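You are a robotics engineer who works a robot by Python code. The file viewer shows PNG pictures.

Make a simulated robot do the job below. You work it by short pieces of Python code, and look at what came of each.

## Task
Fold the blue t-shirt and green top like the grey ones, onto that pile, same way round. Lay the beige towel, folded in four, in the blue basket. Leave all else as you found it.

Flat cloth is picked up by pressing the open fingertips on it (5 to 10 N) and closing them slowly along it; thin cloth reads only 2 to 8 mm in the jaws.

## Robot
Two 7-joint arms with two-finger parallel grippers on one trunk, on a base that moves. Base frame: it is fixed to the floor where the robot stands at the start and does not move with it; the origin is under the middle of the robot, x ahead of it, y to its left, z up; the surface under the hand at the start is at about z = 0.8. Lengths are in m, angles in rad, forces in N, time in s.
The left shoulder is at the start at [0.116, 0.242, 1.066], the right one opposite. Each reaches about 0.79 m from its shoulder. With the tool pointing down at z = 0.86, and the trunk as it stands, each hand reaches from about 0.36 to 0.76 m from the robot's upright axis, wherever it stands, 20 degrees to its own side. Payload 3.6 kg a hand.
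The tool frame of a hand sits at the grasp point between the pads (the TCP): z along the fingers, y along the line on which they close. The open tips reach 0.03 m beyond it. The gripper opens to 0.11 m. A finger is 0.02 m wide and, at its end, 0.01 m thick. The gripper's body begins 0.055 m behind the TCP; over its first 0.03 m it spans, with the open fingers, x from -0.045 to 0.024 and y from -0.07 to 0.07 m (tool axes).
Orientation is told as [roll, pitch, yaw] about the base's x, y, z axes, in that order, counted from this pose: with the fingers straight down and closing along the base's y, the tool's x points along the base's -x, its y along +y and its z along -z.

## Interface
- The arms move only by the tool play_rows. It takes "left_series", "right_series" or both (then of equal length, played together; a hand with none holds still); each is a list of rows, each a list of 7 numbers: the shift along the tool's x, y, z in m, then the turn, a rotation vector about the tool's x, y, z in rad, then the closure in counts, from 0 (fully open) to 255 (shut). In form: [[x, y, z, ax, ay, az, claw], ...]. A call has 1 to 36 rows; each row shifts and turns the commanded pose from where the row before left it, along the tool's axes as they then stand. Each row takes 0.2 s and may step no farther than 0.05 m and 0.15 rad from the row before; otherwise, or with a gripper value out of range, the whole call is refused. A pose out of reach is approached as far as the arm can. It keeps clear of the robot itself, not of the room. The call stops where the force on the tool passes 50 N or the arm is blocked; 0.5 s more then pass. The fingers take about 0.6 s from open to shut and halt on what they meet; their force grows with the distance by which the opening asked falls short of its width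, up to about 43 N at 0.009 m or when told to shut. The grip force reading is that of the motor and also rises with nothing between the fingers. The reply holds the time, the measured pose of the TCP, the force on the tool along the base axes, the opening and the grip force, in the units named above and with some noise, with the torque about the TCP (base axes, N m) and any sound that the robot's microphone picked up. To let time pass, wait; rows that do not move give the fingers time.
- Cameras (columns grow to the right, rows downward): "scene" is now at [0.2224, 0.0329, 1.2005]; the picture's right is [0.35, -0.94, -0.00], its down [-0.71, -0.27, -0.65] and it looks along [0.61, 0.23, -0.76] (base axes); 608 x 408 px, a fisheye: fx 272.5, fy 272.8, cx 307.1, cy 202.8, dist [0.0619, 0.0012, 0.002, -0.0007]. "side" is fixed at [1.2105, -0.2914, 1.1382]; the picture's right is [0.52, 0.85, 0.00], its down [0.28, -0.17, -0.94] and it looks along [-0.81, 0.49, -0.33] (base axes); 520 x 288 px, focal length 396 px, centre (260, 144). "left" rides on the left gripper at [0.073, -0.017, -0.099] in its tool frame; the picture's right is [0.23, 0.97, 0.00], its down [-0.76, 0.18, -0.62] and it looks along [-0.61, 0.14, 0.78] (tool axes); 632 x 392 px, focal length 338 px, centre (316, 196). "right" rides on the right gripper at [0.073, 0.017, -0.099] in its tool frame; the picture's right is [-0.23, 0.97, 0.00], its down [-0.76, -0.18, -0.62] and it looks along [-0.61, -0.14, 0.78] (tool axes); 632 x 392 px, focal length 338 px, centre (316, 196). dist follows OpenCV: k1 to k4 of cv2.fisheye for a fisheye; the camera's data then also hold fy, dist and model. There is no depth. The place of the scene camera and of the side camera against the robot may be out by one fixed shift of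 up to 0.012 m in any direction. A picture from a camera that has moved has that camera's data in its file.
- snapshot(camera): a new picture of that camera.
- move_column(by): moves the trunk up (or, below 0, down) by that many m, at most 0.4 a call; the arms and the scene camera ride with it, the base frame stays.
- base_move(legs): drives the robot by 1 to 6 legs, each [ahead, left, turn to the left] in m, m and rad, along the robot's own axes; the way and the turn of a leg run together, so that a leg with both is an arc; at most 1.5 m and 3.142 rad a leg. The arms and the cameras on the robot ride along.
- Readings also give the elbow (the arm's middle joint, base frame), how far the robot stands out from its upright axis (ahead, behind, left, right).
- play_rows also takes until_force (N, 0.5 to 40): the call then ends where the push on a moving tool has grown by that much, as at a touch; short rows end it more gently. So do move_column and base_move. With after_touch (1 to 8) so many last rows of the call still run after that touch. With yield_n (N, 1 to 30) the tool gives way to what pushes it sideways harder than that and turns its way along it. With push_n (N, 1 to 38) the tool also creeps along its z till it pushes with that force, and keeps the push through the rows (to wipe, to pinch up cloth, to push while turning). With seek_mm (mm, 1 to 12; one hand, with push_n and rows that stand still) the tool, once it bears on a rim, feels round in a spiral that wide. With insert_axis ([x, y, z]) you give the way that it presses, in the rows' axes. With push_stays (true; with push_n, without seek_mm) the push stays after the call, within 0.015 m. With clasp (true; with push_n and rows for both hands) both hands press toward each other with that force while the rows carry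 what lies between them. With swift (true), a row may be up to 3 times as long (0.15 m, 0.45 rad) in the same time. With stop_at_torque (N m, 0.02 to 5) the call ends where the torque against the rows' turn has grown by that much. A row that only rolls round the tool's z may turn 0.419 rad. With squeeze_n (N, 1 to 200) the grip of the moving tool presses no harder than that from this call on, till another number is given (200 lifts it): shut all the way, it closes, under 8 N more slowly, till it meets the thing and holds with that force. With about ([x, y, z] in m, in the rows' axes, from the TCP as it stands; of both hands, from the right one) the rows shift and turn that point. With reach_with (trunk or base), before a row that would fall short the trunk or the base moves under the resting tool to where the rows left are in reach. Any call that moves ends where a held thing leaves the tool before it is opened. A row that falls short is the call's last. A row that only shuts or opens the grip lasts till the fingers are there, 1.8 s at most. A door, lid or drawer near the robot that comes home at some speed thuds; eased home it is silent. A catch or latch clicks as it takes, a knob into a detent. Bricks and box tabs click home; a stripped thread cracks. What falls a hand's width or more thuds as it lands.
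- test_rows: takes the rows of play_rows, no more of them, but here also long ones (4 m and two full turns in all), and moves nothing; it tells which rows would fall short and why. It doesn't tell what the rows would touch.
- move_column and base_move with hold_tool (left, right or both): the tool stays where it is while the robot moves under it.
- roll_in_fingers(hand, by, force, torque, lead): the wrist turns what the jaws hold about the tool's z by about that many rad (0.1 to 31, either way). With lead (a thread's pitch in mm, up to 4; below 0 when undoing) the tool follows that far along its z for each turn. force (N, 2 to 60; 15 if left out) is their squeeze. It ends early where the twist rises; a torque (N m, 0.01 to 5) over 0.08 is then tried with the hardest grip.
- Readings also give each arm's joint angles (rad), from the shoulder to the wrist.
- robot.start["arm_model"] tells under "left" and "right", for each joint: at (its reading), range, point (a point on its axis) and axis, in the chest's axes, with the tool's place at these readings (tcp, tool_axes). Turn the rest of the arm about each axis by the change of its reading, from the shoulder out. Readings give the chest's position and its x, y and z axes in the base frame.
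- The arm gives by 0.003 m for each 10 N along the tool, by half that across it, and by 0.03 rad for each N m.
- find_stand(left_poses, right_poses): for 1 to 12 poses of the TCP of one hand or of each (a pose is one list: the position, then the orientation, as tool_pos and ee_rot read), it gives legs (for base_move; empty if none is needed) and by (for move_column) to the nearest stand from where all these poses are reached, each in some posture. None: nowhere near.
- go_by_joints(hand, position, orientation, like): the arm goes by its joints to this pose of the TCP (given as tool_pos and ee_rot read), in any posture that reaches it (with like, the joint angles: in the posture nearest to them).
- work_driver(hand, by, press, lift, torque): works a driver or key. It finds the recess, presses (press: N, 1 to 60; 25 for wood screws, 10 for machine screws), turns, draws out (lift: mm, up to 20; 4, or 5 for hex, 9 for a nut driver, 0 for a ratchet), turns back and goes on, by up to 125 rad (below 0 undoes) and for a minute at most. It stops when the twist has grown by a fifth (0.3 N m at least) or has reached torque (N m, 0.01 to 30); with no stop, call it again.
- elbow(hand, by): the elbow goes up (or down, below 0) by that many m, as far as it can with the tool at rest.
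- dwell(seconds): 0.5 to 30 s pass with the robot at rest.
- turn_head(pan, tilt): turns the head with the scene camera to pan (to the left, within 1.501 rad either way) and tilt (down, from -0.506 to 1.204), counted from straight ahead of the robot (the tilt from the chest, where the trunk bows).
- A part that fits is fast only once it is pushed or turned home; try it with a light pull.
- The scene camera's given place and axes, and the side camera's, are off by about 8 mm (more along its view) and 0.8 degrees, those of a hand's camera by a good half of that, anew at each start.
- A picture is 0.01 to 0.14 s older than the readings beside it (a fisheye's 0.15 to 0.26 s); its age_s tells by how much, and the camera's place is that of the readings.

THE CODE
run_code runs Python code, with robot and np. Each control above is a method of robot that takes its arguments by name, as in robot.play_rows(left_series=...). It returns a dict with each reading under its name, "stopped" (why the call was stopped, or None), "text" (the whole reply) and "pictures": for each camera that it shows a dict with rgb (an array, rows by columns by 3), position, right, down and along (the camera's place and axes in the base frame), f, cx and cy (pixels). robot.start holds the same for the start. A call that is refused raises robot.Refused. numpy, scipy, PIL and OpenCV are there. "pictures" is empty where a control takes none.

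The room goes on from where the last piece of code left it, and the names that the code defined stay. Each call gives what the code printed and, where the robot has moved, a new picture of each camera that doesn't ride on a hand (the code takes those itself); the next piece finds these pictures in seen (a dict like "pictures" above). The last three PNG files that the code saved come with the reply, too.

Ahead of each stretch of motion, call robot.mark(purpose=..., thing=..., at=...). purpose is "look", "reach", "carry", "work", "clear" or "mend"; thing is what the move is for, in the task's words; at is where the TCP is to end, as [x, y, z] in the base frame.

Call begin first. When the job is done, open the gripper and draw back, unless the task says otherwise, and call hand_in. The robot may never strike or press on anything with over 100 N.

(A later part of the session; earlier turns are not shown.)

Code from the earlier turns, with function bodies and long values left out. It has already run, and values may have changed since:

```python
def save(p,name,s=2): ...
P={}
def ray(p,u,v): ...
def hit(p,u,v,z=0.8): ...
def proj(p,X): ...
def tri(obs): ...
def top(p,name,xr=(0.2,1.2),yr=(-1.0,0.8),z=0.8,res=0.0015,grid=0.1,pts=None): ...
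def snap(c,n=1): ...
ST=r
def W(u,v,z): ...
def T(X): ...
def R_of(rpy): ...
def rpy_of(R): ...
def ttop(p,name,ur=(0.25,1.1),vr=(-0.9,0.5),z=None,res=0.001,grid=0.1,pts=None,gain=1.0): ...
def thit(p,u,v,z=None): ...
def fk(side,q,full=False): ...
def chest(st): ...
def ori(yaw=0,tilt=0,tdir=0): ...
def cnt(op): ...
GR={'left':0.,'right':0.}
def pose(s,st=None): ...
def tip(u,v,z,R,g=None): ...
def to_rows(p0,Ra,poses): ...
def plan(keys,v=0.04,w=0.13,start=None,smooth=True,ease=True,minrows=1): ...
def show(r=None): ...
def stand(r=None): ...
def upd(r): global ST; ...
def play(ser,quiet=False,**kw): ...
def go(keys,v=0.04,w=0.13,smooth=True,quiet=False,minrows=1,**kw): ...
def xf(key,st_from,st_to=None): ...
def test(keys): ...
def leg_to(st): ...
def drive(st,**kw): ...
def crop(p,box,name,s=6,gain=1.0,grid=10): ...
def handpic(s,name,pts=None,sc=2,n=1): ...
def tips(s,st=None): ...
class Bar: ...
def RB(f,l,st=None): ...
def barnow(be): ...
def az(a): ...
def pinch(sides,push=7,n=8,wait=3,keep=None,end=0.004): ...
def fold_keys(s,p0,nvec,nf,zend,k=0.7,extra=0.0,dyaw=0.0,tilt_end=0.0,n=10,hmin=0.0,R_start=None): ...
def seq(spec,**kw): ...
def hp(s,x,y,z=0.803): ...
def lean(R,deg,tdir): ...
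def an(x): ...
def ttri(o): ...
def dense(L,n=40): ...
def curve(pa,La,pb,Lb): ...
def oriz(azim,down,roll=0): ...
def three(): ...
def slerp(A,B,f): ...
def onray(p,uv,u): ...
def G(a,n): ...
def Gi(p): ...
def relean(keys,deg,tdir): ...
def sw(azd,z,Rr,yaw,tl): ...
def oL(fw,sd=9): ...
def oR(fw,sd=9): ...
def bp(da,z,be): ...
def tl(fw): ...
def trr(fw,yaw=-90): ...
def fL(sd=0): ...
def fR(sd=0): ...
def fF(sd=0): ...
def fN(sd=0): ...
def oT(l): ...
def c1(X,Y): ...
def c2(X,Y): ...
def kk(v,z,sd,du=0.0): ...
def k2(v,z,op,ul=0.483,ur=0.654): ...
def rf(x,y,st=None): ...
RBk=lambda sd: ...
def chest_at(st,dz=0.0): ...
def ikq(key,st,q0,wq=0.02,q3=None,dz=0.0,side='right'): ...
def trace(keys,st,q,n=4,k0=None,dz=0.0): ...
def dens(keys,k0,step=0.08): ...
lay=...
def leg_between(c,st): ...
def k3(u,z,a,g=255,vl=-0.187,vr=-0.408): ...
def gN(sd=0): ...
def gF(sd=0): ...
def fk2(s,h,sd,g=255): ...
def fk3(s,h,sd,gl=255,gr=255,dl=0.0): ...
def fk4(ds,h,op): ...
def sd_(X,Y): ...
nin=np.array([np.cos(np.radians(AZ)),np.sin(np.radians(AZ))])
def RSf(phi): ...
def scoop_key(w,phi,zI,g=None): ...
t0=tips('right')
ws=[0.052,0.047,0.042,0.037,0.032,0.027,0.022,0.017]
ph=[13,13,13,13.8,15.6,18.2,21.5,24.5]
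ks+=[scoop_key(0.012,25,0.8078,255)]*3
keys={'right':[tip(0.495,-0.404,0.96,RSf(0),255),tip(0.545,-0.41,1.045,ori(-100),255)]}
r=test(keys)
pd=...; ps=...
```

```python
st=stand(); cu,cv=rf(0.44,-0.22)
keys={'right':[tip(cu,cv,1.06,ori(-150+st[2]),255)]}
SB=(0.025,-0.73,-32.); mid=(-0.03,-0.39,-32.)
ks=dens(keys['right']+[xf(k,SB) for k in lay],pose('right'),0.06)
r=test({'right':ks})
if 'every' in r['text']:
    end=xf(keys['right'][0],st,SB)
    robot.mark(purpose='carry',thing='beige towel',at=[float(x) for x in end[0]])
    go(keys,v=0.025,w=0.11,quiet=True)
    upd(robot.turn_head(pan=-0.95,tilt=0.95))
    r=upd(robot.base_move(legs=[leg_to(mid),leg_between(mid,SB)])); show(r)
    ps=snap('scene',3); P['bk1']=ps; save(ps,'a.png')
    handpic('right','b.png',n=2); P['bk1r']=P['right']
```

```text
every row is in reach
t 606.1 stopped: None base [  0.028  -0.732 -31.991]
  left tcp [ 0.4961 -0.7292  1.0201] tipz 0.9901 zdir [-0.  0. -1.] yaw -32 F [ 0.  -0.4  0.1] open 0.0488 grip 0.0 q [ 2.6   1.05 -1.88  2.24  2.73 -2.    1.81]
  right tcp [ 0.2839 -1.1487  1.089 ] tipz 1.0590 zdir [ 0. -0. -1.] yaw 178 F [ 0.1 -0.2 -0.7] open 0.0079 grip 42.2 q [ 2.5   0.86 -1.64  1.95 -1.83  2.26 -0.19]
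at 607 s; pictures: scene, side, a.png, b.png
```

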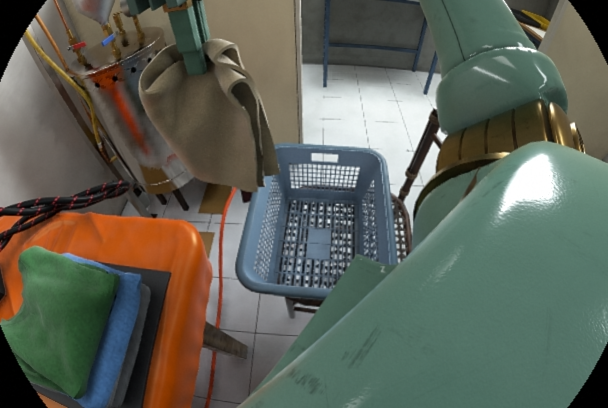

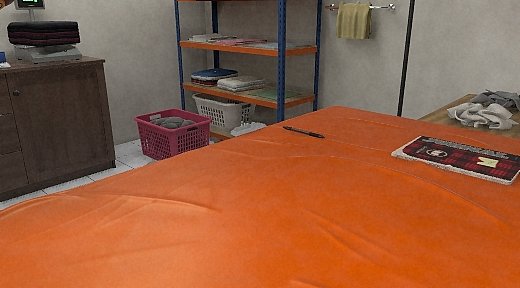

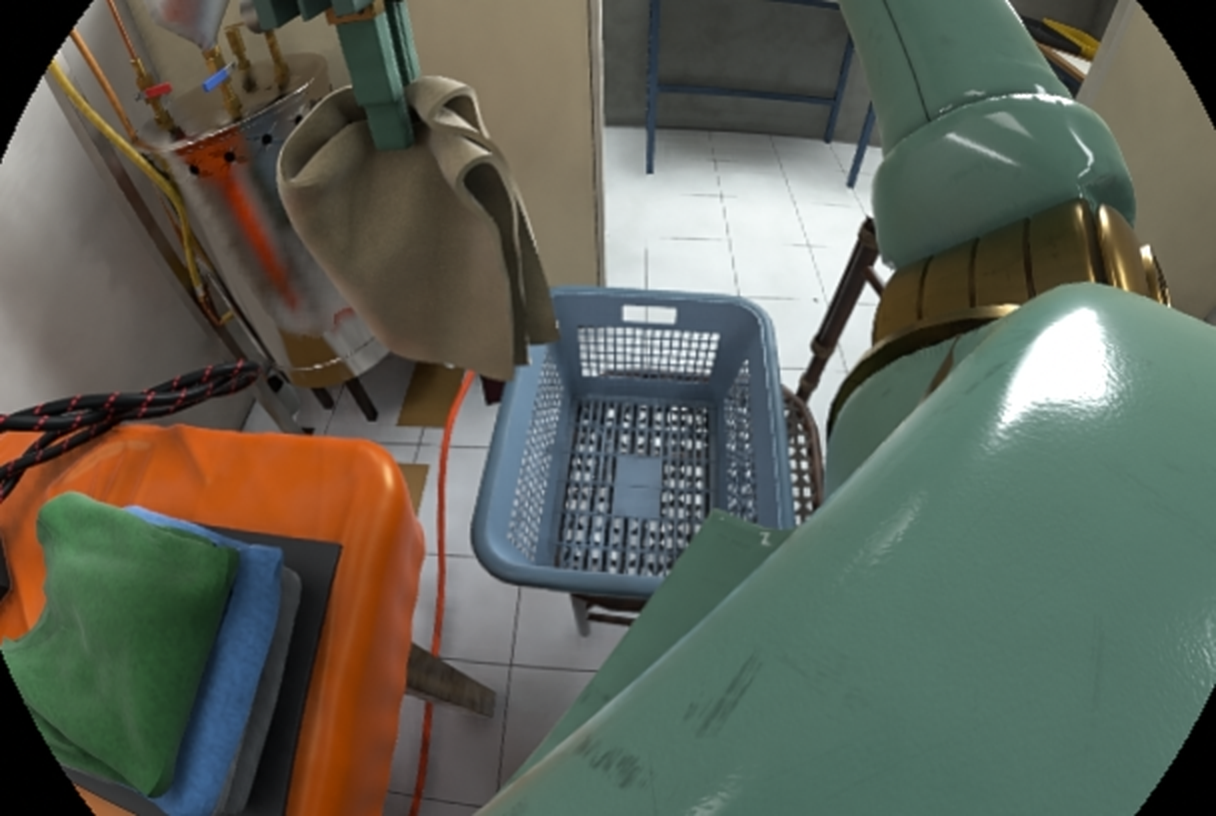

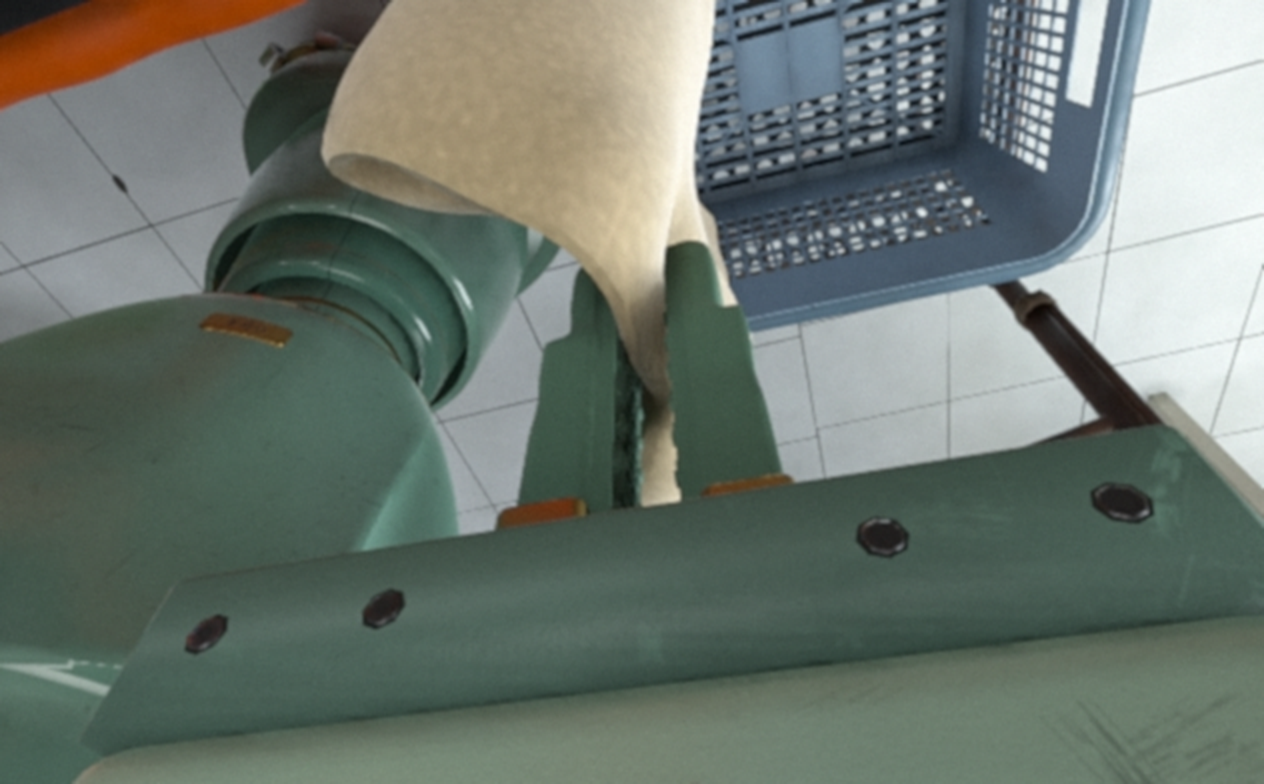

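```python
pr=P['right']
for a,b in [((661,516),(742,114)),((662,458),(843,92)),((619,456),(835,16)),((613,514),(737,38)),((711,379),(1046,171)),((676,324),(1090,107))]:
    print(ttri([(ps,a[0]/2-.25,a[1]/2-.25),(pr,b[0]/2-.25,b[1]/2-.25)]), ttri([(ps,a[0]/2-.25,a[1]/2-.25),(pr,b[0]/2-.25,b[1]/2-.25)]+[])[0][2])
print('floor corners',[thit(ps,x/2,y/2,0.42) for x,y in [(575,396),(713,400),(555,570)]])
print('rim',[thit(ps,x/2,y/2,0.62) for x,y in [(600,580),(485,520),(772,420),(650,293)]])
print('hand floor',[hp('right',*a,0.42) for a in [(958,135),(700,205),(742,114),(835,16)]])
ttop(ps,'a.png',ur=(-0.1,0.4),vr=(-1.6,-1.0),z=0.42,res=0.0007,grid=0.05)
CP,CR=chest(ST); S0=stand()
q=trace(lay,S0,np.array(ST['right_joint angles']),k0=pose('right'))
```

```text
(array([ 0.1062, -1.2301,  0.4238]), array([0.0074, 0.0074])) 0.42375994115796367
(array([ 0.1033, -1.336 ,  0.4227]), array([0.0034, 0.0034])) 0.4227207075333367
(array([ 0.1754, -1.3362,  0.4186]), array([0.0059, 0.0059])) 0.4186272159598994
(array([ 0.1789, -1.2384,  0.4055]), array([0.0059, 0.0059])) 0.405455583064252
(array([ 0.003 , -1.5057,  0.4641]), array([0.0282, 0.0282])) 0.46414791241315984
(array([ 0.0868, -1.5081,  0.565 ]), array([0.0049, 0.0049])) 0.5650342789232649
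floor corners [array([ 0.2545, -1.4554,  0.42  ]), array([ 0.0108, -1.4624,  0.42  ]), array([ 0.2518, -1.1387,  0.42  ])]
rim [array([ 0.1757, -1.0664,  0.62  ]), array([ 0.3127, -1.1263,  0.62  ]), array([-0.0298, -1.2868,  0.62  ]), array([ 0.134 , -1.5115,  0.62  ])]
hand floor [array([ 0.0255, -1.4545,  0.42  ]), array([ 0.0217, -1.1607,  0.42  ]), array([ 0.1116, -1.2262,  0.42  ]), array([ 0.1808, -1.3323,  0.42  ])]
[ 0.19 -1.27  0.93] q [ 2.4   1.38 -1.87  2.13 -2.09  2.13 -0.54] err 0.000 0.00 elbow [-0.09 -1.3   1.1 ]
[ 0.145 -1.4    0.78 ] q [ 2.12  1.47 -2.07  1.74 -2.06  1.6  -0.77] err 0.000 0.00 elbow [-0.11 -1.29  1.07]
[ 0.138 -1.44   0.67 ] q [ 1.81  1.3  -2.12  1.42 -1.8   1.16 -0.78] err 0.000 0.00 elbow [-0.07 -1.3   1.05]
[ 0.138 -1.4    0.615] q [ 1.68  1.26 -2.14  1.48 -1.82  0.97 -0.58] err 0.000 0.00 elbow [-0.06 -1.31  1.03]
[ 0.138 -1.31   0.55 ] q [ 1.5   1.17 -2.17  1.61 -1.96  0.78 -0.21] err 0.000 0.00 elbow [-0.04 -1.3   1.  ]
[ 0.138 -1.24   0.48 ] q [ 1.29  1.   -2.15  1.54 -2.05  0.62  0.05] err 0.000 0.00 elbow [-0.   -1.29  0.95]
[ 0.138 -1.21   0.43 ] q [ 1.14  0.86 -2.12  1.37 -1.97  0.52  0.05] err 0.000 0.00 elbow [ 0.02 -1.27  0.91]
at 607 s; pictures: a.png
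```

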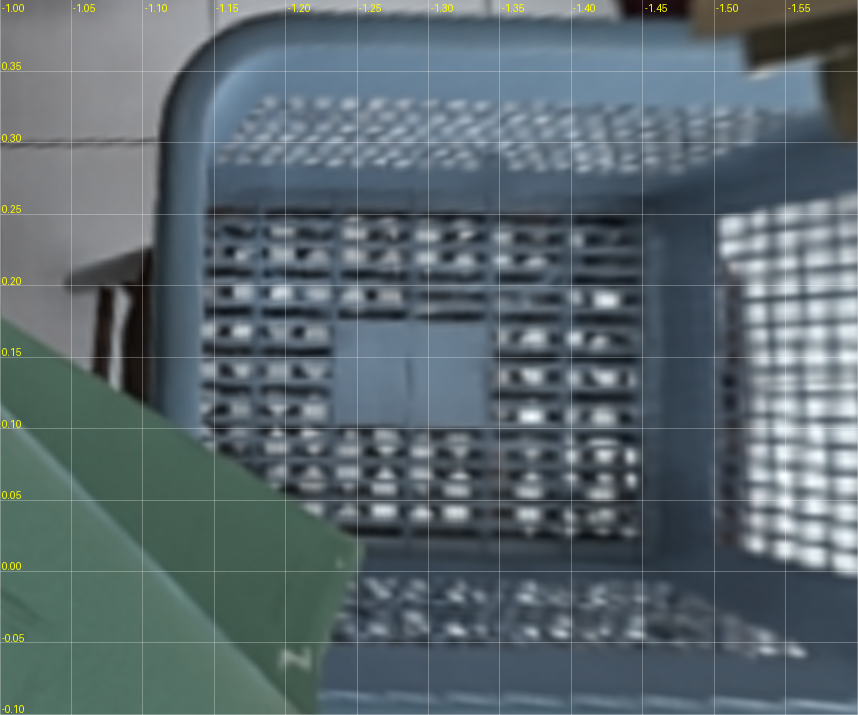

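```python
RK=ori(-181)
keys={'right':[tip(0.19,-1.27,0.94,RK,255),tip(0.148,-1.385,0.77,RK,255),tip(0.141,-1.412,0.655,RK,255)]}
rest=[tip(0.141,-1.402,0.612,RK,255),tip(0.141,-1.362,0.578,RK,255),tip(0.142,-1.305,0.538,RK,255),tip(0.143,-1.255,0.49,RK,255),tip(0.143,-1.222,0.455,RK,255),tip(0.143,-1.208,0.44,RK,255)]
r=test({'right':dens(keys['right']+rest,pose('right'),0.05)})
if 'every' in r['text']:
    robot.mark(purpose='carry',thing='beige towel',at=[float(x) for x in rest[-1][0]])
    r=go(keys,v=0.028)
    print('elbow',T(r['right_elbow']),'left tip',tips('left'))
    ps=snap('scene',3); save(ps,'a.png')
    handpic('right','b.png',n=2)
```

```text
every row is in reach
t 612.9 stopped: None base [  0.028  -0.732 -31.991]
  left tcp [ 0.496  -0.7289  1.0202] tipz 0.9902 zdir [-0.  0. -1.] yaw -32 F [ 0.2 -0.3  0.2] open 0.0488 grip 0.0 q [ 2.6   1.06 -1.88  2.24  2.74 -2.    1.81]
  right tcp [ 0.1407 -1.4107  0.6843] tipz 0.6543 zdir [ 0.  0. -1.] yaw 179 F [-0.   0.3 -0.2] open 0.0079 grip 42.1 q [ 1.81  1.31 -2.17  1.52 -1.85  1.1  -0.63]
  > right joints allow a turn about the tool's z of: [3.665, -2.269]
elbow [-0.0686 -1.304   1.044 ] left tip [ 0.4959 -0.7288  0.9902]
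at 613 s; pictures: scene, side, a.png, b.png
```

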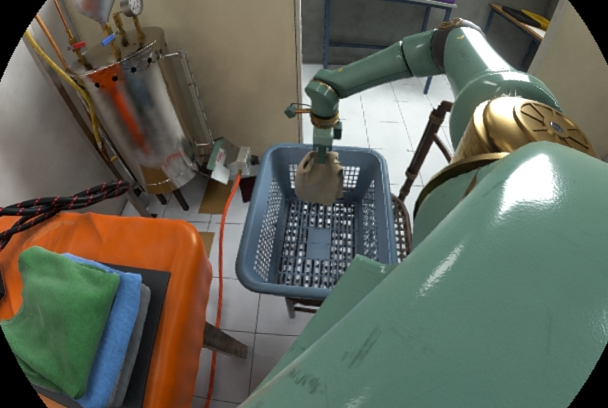

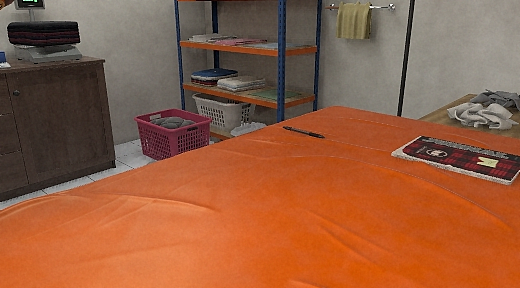

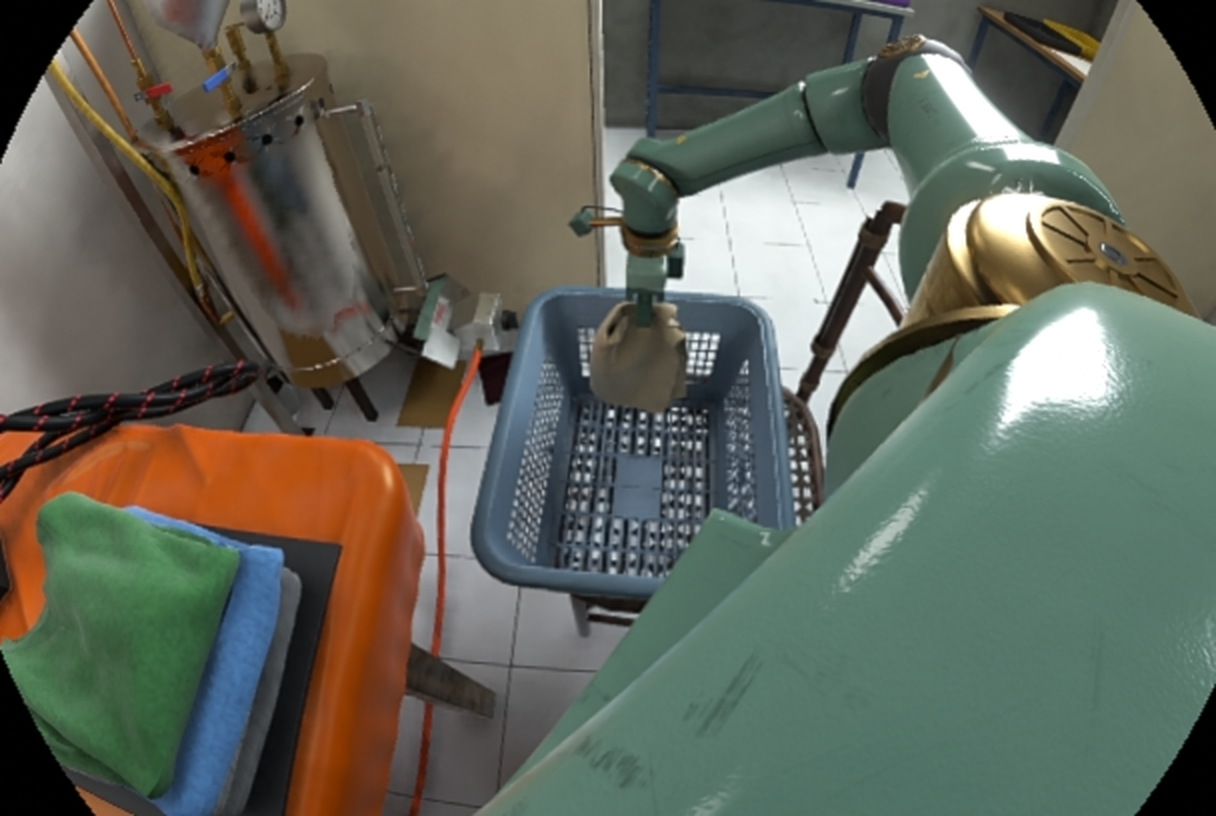

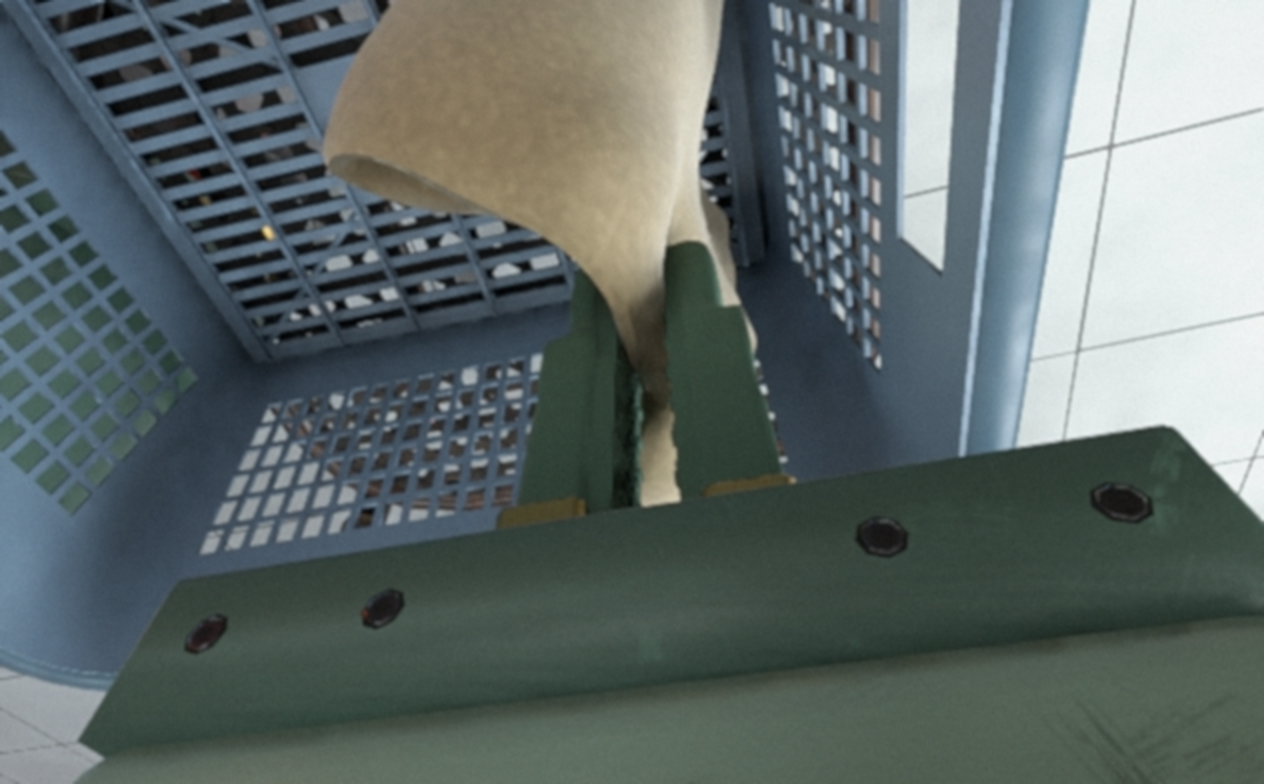

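```python
p0,p1=P['bk1r'],P['right']
for a,b in [((958,137),(757,264)),((1046,171),(880,372)),((980,135),(791,255)),((1090,107),(942,270))]:
    print(ttri([(p0,a[0]/2-.25,a[1]/2-.25),(p1,b[0]/2-.25,b[1]/2-.25)]))
for z in (0.41,0.42,0.43): print(z,hp('right',255,360,z),hp('right',757,264,z),hp('right',293,70,z),hp('right',25,0,z))
print('near wall mesh',hp('right',197,378,0.455),hp('right',75,512,0.557))
crop(ps,(260,120,400,300),'a.png',s=6,gain=1.3,grid=10)
```

```text
(array([ 0.0247, -1.4514,  0.4357]), array([0.0052, 0.0052]))
(array([ 0.0252, -1.4872,  0.5552]), array([0.0019, 0.0019]))
(array([ 0.0256, -1.4712,  0.4407]), array([0.0025, 0.0025]))
(array([ 0.0949, -1.4963,  0.5962]), array([0.0015, 0.0015]))
0.41 [ 0.0152 -1.1142  0.41  ] [ 0.0047 -1.4552  0.41  ] [ 0.1725 -1.2394  0.41  ] [ 0.232 -1.131  0.41 ]
0.42 [ 0.0206 -1.1226  0.42  ] [ 0.0103 -1.4545  0.42  ] [ 0.1736 -1.2445  0.42  ] [ 0.2315 -1.139   0.42  ]
0.43 [ 0.0259 -1.131   0.43  ] [ 0.0159 -1.4538  0.43  ] [ 0.1748 -1.2496  0.43  ] [ 0.2311 -1.147   0.43  ]
near wall mesh [ 0.0359 -1.1099  0.455 ] [ 0.0329 -1.0966  0.557 ]
at 613 s; pictures: a.png
```

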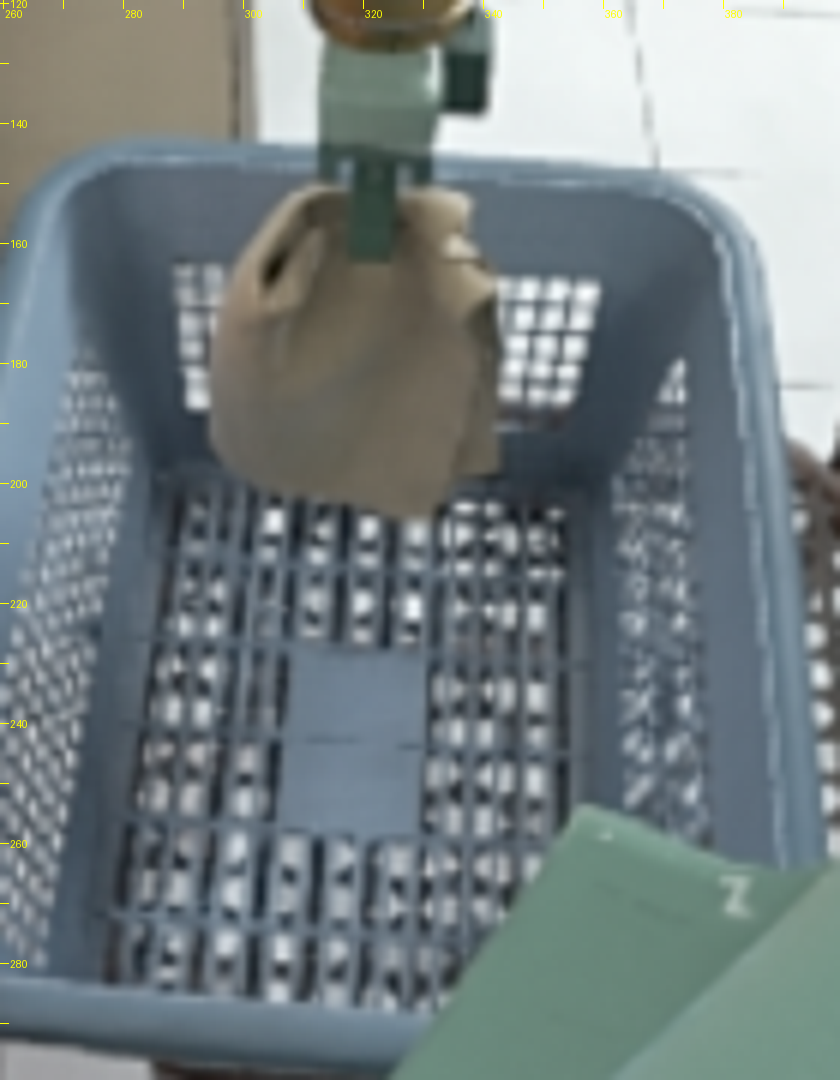

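```python
rest=[tip(0.141,-1.402,0.610,RK,255),tip(0.141,-1.362,0.575,RK,255),tip(0.141,-1.305,0.535,RK,255),tip(0.141,-1.255,0.488,RK,255),tip(0.141,-1.222,0.455,RK,255),tip(0.141,-1.208,0.442,RK,255)]
r=go({'right':rest},v=0.018)
print('elbow',T(r['right_elbow']))
ps=snap('scene',3); crop(ps,(230,100,410,310),'a.png',s=5,gain=1.3,grid=10)
handpic('right','b.png',n=2)
```

```text
t 618.6 stopped: None base [  0.028  -0.732 -31.991]
  left tcp [ 0.496  -0.7288  1.02  ] tipz 0.9900 zdir [-0.  0. -1.] yaw -32 F [ 0.2 -0.1  0.2] open 0.0488 grip 0.1 q [ 2.6   1.06 -1.88  2.24  2.74 -2.    1.81]
  right tcp [ 0.1411 -1.2093  0.4728] tipz 0.4428 zdir [ 0.  0. -1.] yaw 179 F [ 0.  -0.2 -0.3] open 0.0079 grip 42.2 q [ 1.14  0.9  -2.09  1.52 -2.47  0.68  0.45]
  > right joints allow a turn about the tool's z of: [3.316, -3.84]
elbow [ 0.0103 -1.2732  0.9141]
at 619 s; pictures: scene, side, a.png, b.png
```

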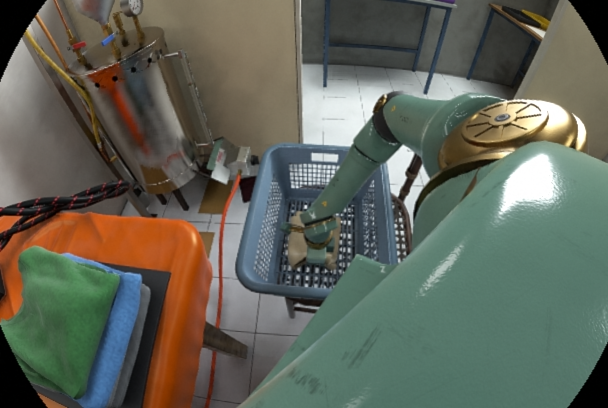

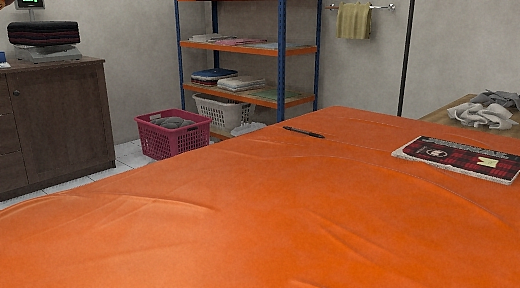

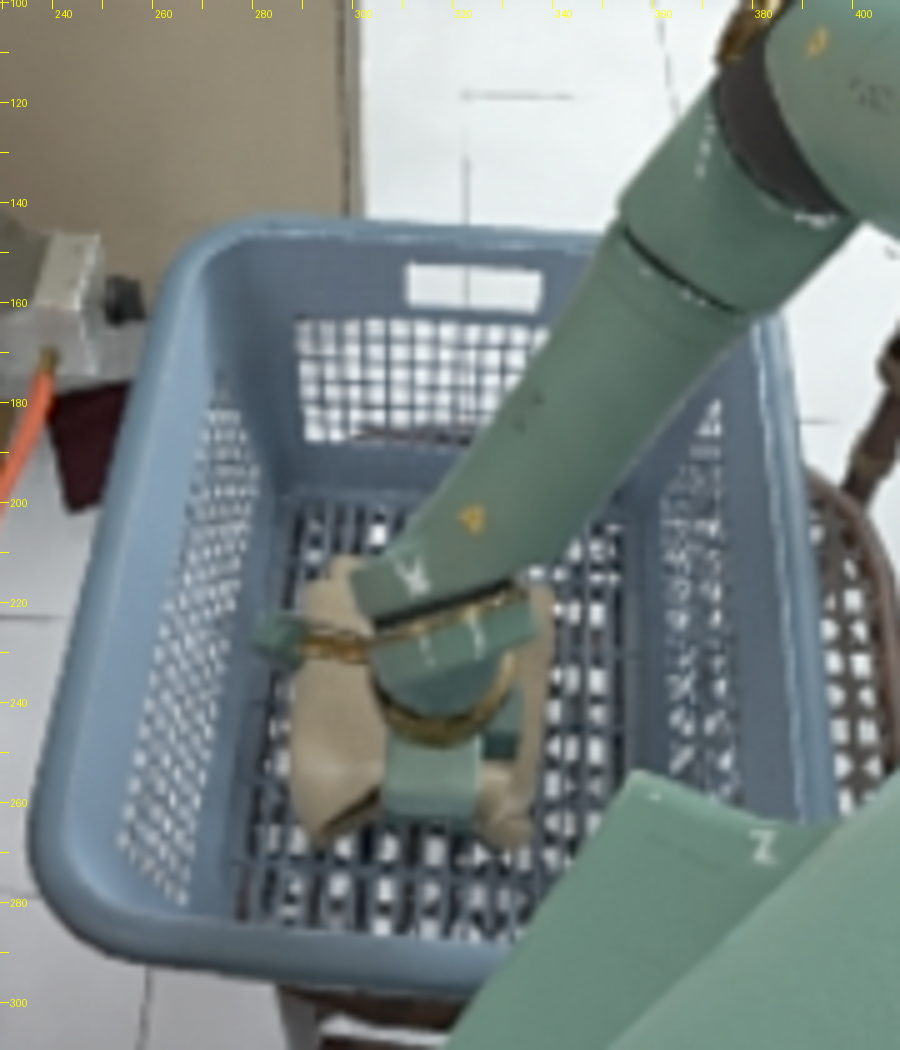

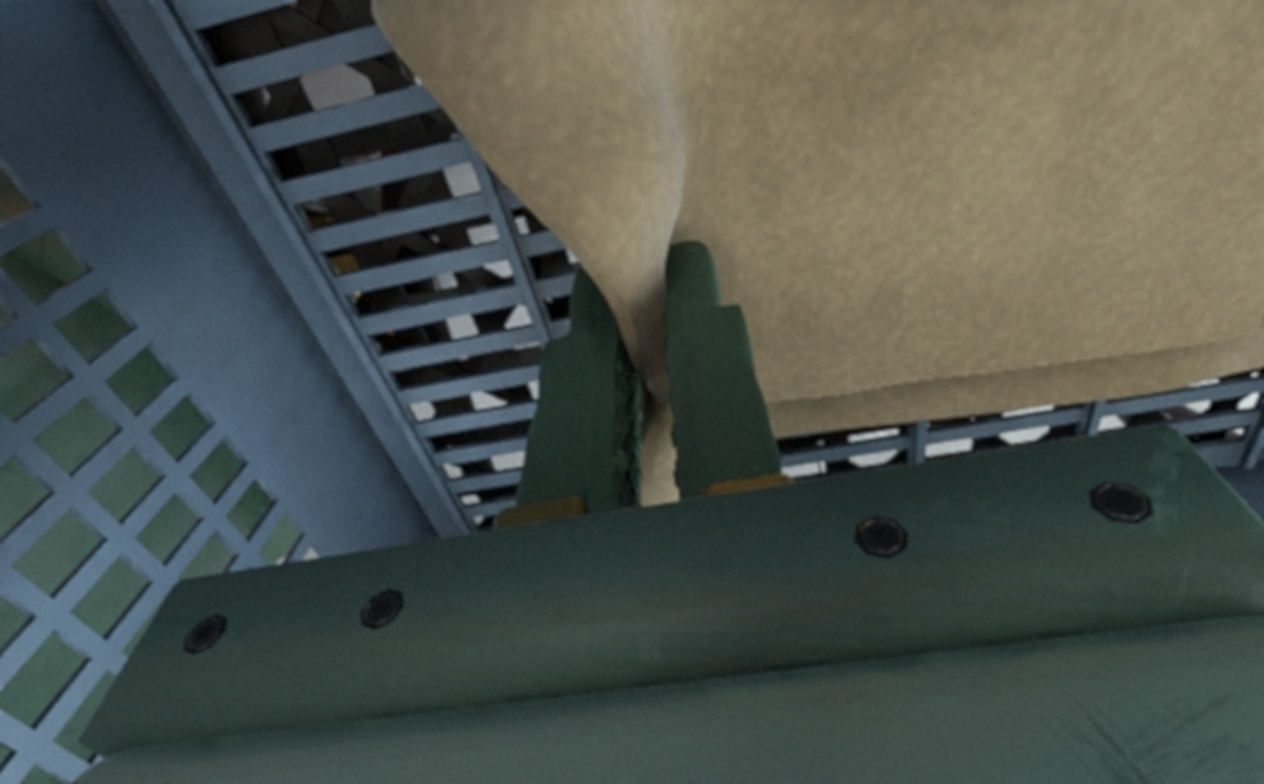

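```python
RKl=lean(RK,3,90)
rel=[tip(0.141,-1.207,0.436,RK,255),tip(0.141,-1.203,0.436,lean(RK,1.5,90),cnt(0.018)),tip(0.141,-1.197,0.439,RKl,cnt(0.032)),tip(0.141,-1.192,0.446,RKl,cnt(0.044)),tip(0.141,-1.190,0.462,RKl,cnt(0.05)),tip(0.141,-1.191,0.487,RKl,cnt(0.054))]
keys={'right':[tip(0.143,-1.205,0.57,RK,cnt(0.06)),tip(0.16,-1.25,0.70,RK,cnt(0.06))]}
r=test({'right':rel+keys['right']})
if 'every' in r['text']:
    g0=dict(GR); GR['right']=cnt(0.054)
    ser2,_=plan(keys,0.035,0.14,start={'right':rel[-1][:2]}); GR.update(g0)
    robot.mark(purpose='clear',thing='beige towel',at=[float(x) for x in keys['right'][-1][0]])
    r=play({'right_series':to_rows(*pose('right'),rel)+ser2['right_series']})
    ps=snap('scene',4); crop(ps,(230,100,410,310),'a.png',s=5,gain=1.3,grid=10)
    handpic('right','b.png',n=2)
    ttop(ps,'c.png',ur=(-0.05,0.35),vr=(-1.52,-1.06),z=0.435,res=0.0005,grid=0.05,gain=1.3)
```

```text
every row is in reach
t 621.9 stopped: None base [  0.028  -0.732 -31.991]
  left tcp [ 0.496  -0.7288  1.02  ] tipz 0.9900 zdir [-0.  0. -1.] yaw -32 F [-0.1 -0.3  0.1] open 0.0488 grip 0.1 q [ 2.6   1.06 -1.88  2.24  2.74 -2.    1.81]
  right tcp [ 0.1616 -1.2494  0.7299] tipz 0.6999 zdir [-0.01 -0.   -1.  ] yaw 179 F [-0.1 -0.2  0.3] open 0.0606 grip 0.1 q [ 1.78  1.4  -2.03  2.17 -2.29  1.37 -0.08]
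  > right joints allow a turn about the tool's z of: [3.142, -2.967]
at 622 s; pictures: scene, side, a.png, b.png, c.png
```

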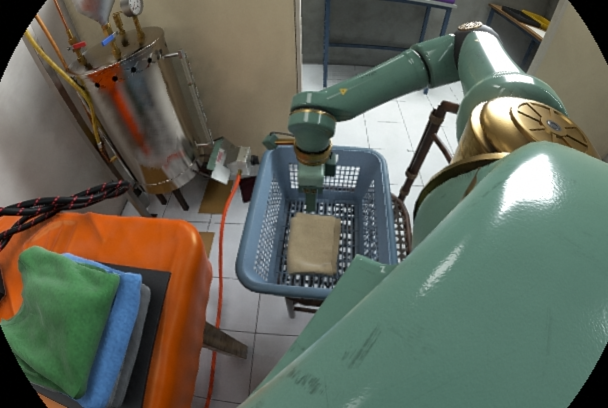

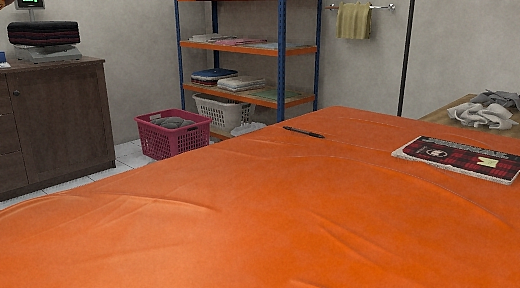

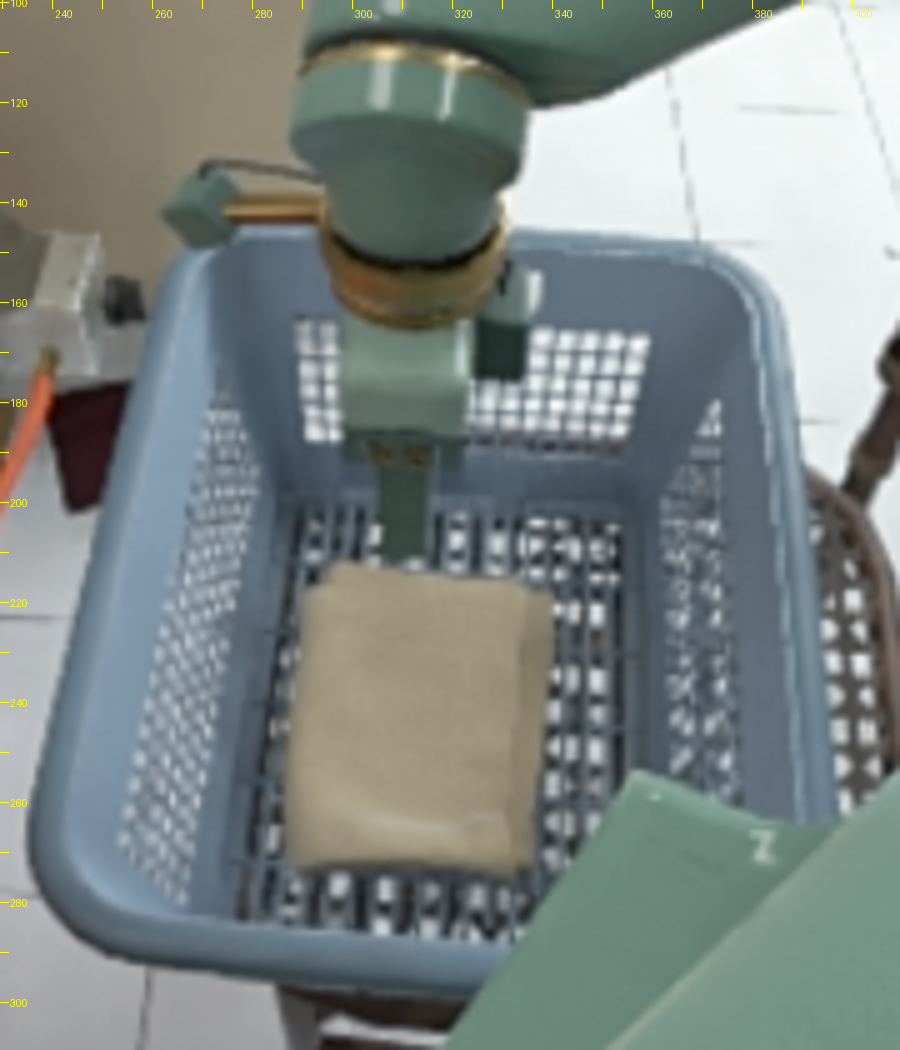

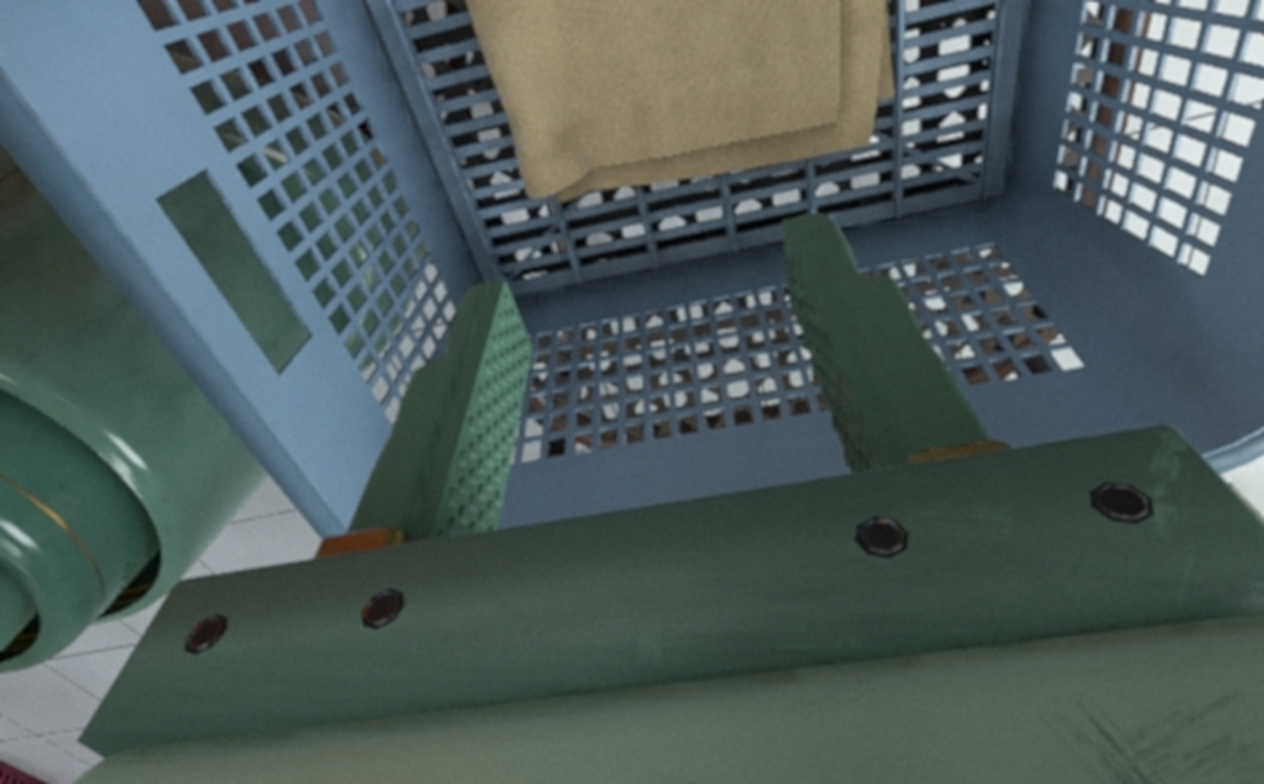

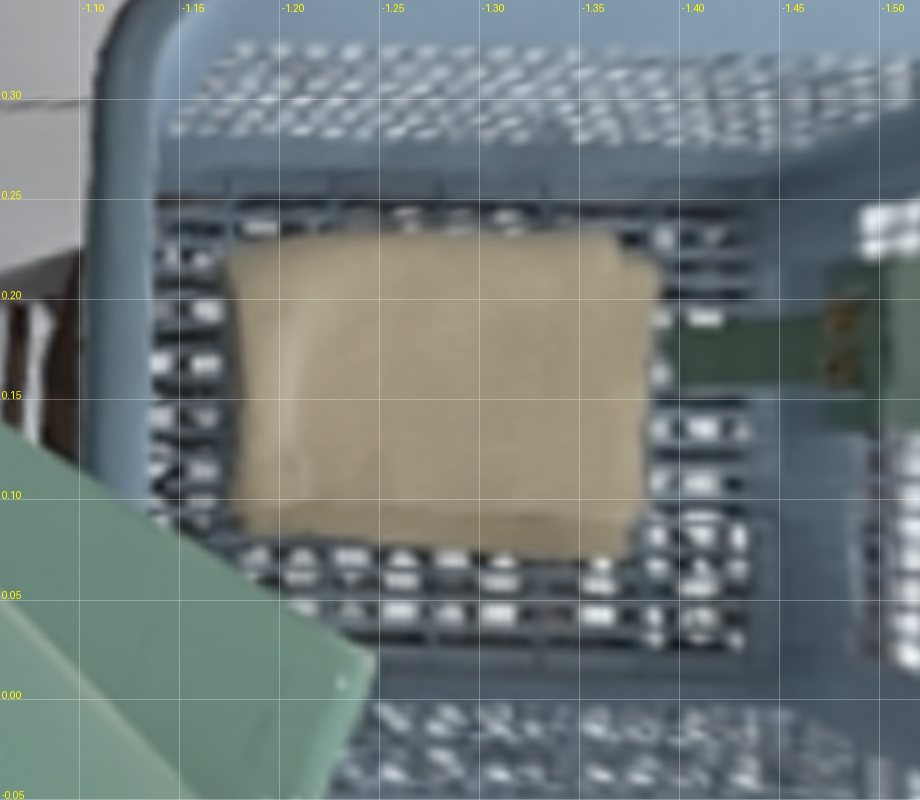

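```python
pL,RL_=pose('left')
keys={'right':[tip(0.19,-1.225,0.86,RK,cnt(0.09)),tip(0.25,-1.18,1.0,ori(-170),0)],
      'left':[(pL+np.array([0,0,0.01]),RL_,cnt(0.08)),(pL+np.array([0,0,0.02]),RL_,0)]}
r=test(keys)
if 'every' in r['text']:
    robot.mark(purpose='clear',thing='beige towel',at=[float(x) for x in keys['right'][-1][0]])
    go(keys,v=0.04)
    ps=snap('scene',4); save(ps,'a.png')
    ttop(ps,'b.png',ur=(0.3,0.8),vr=(-1.12,-0.66),z=0.87,res=0.0006,grid=0.05,gain=1.2)
    handpic('left','c.png',n=2)
```

```text
every row is in reach
t 624.5 stopped: None base [  0.028  -0.732 -31.991]
  left tcp [ 0.496  -0.729   1.0401] tipz 1.0101 zdir [-0.    0.01 -1.  ] yaw -32 F [-0.  -0.2  0.2] open 0.1099 grip 0.0 q [ 2.65  1.03 -1.88  2.2   2.81 -2.05  1.82]
  right tcp [ 0.2482 -1.179   1.0305] tipz 1.0005 zdir [ 0. -0. -1.] yaw -170 F [-0.2  0.1  0.3] open 0.1076 grip 0.1 q [ 2.42  1.06 -1.69  2.12 -1.89  2.17 -0.41]
  > left joints allow a turn about the tool's z of: [4.887, -1.396]
  > right joints allow a turn about the tool's z of: [3.665, -2.618]
at 625 s; pictures: scene, side, a.png, b.png, c.png
```

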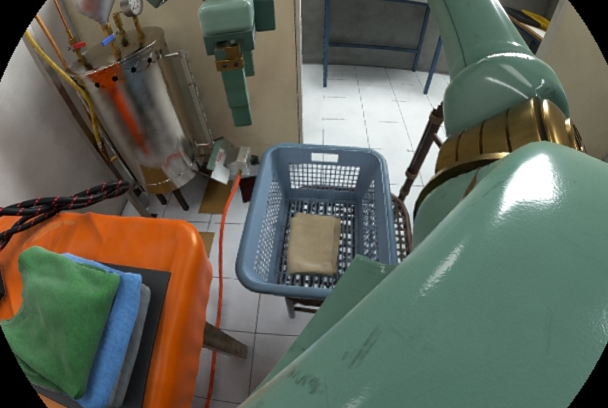

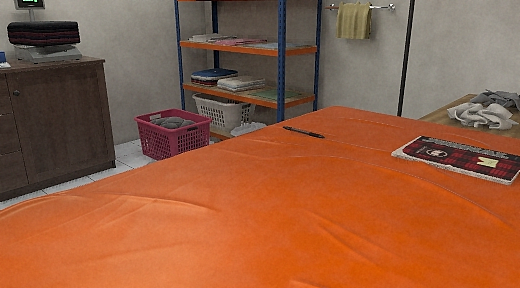

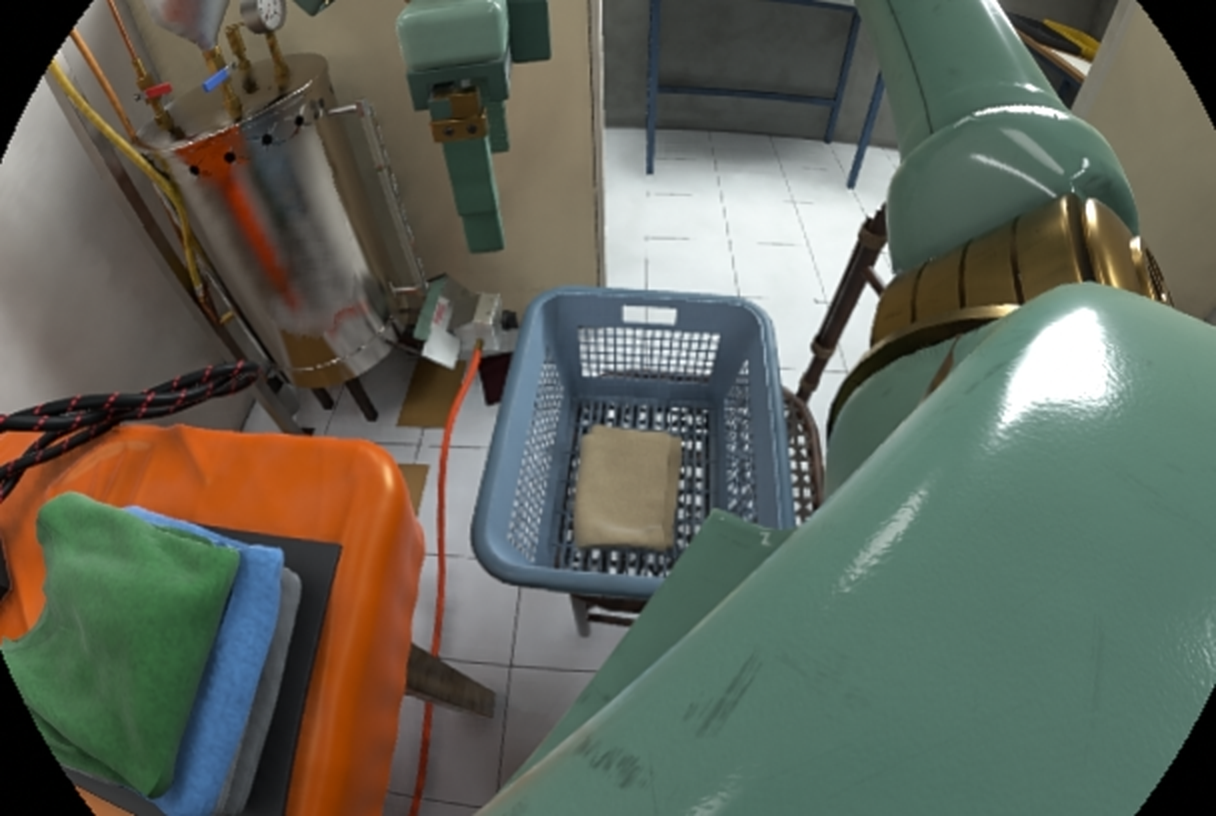

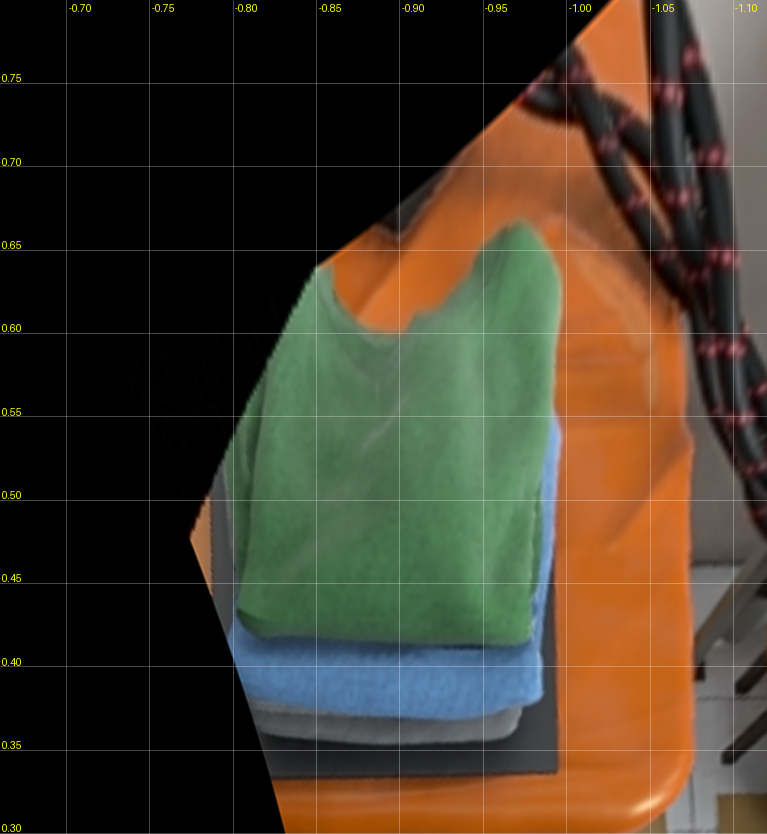

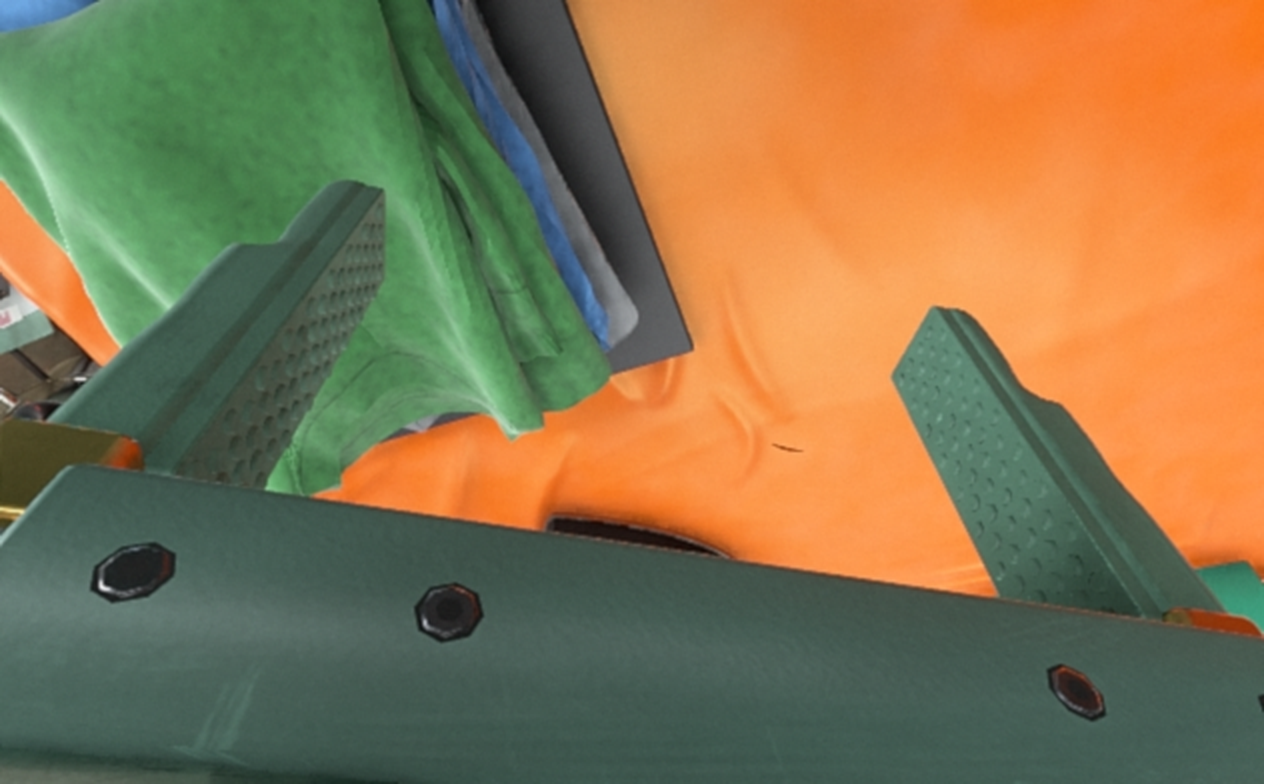

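Request:
hand_in()

```text
Handed in.
```

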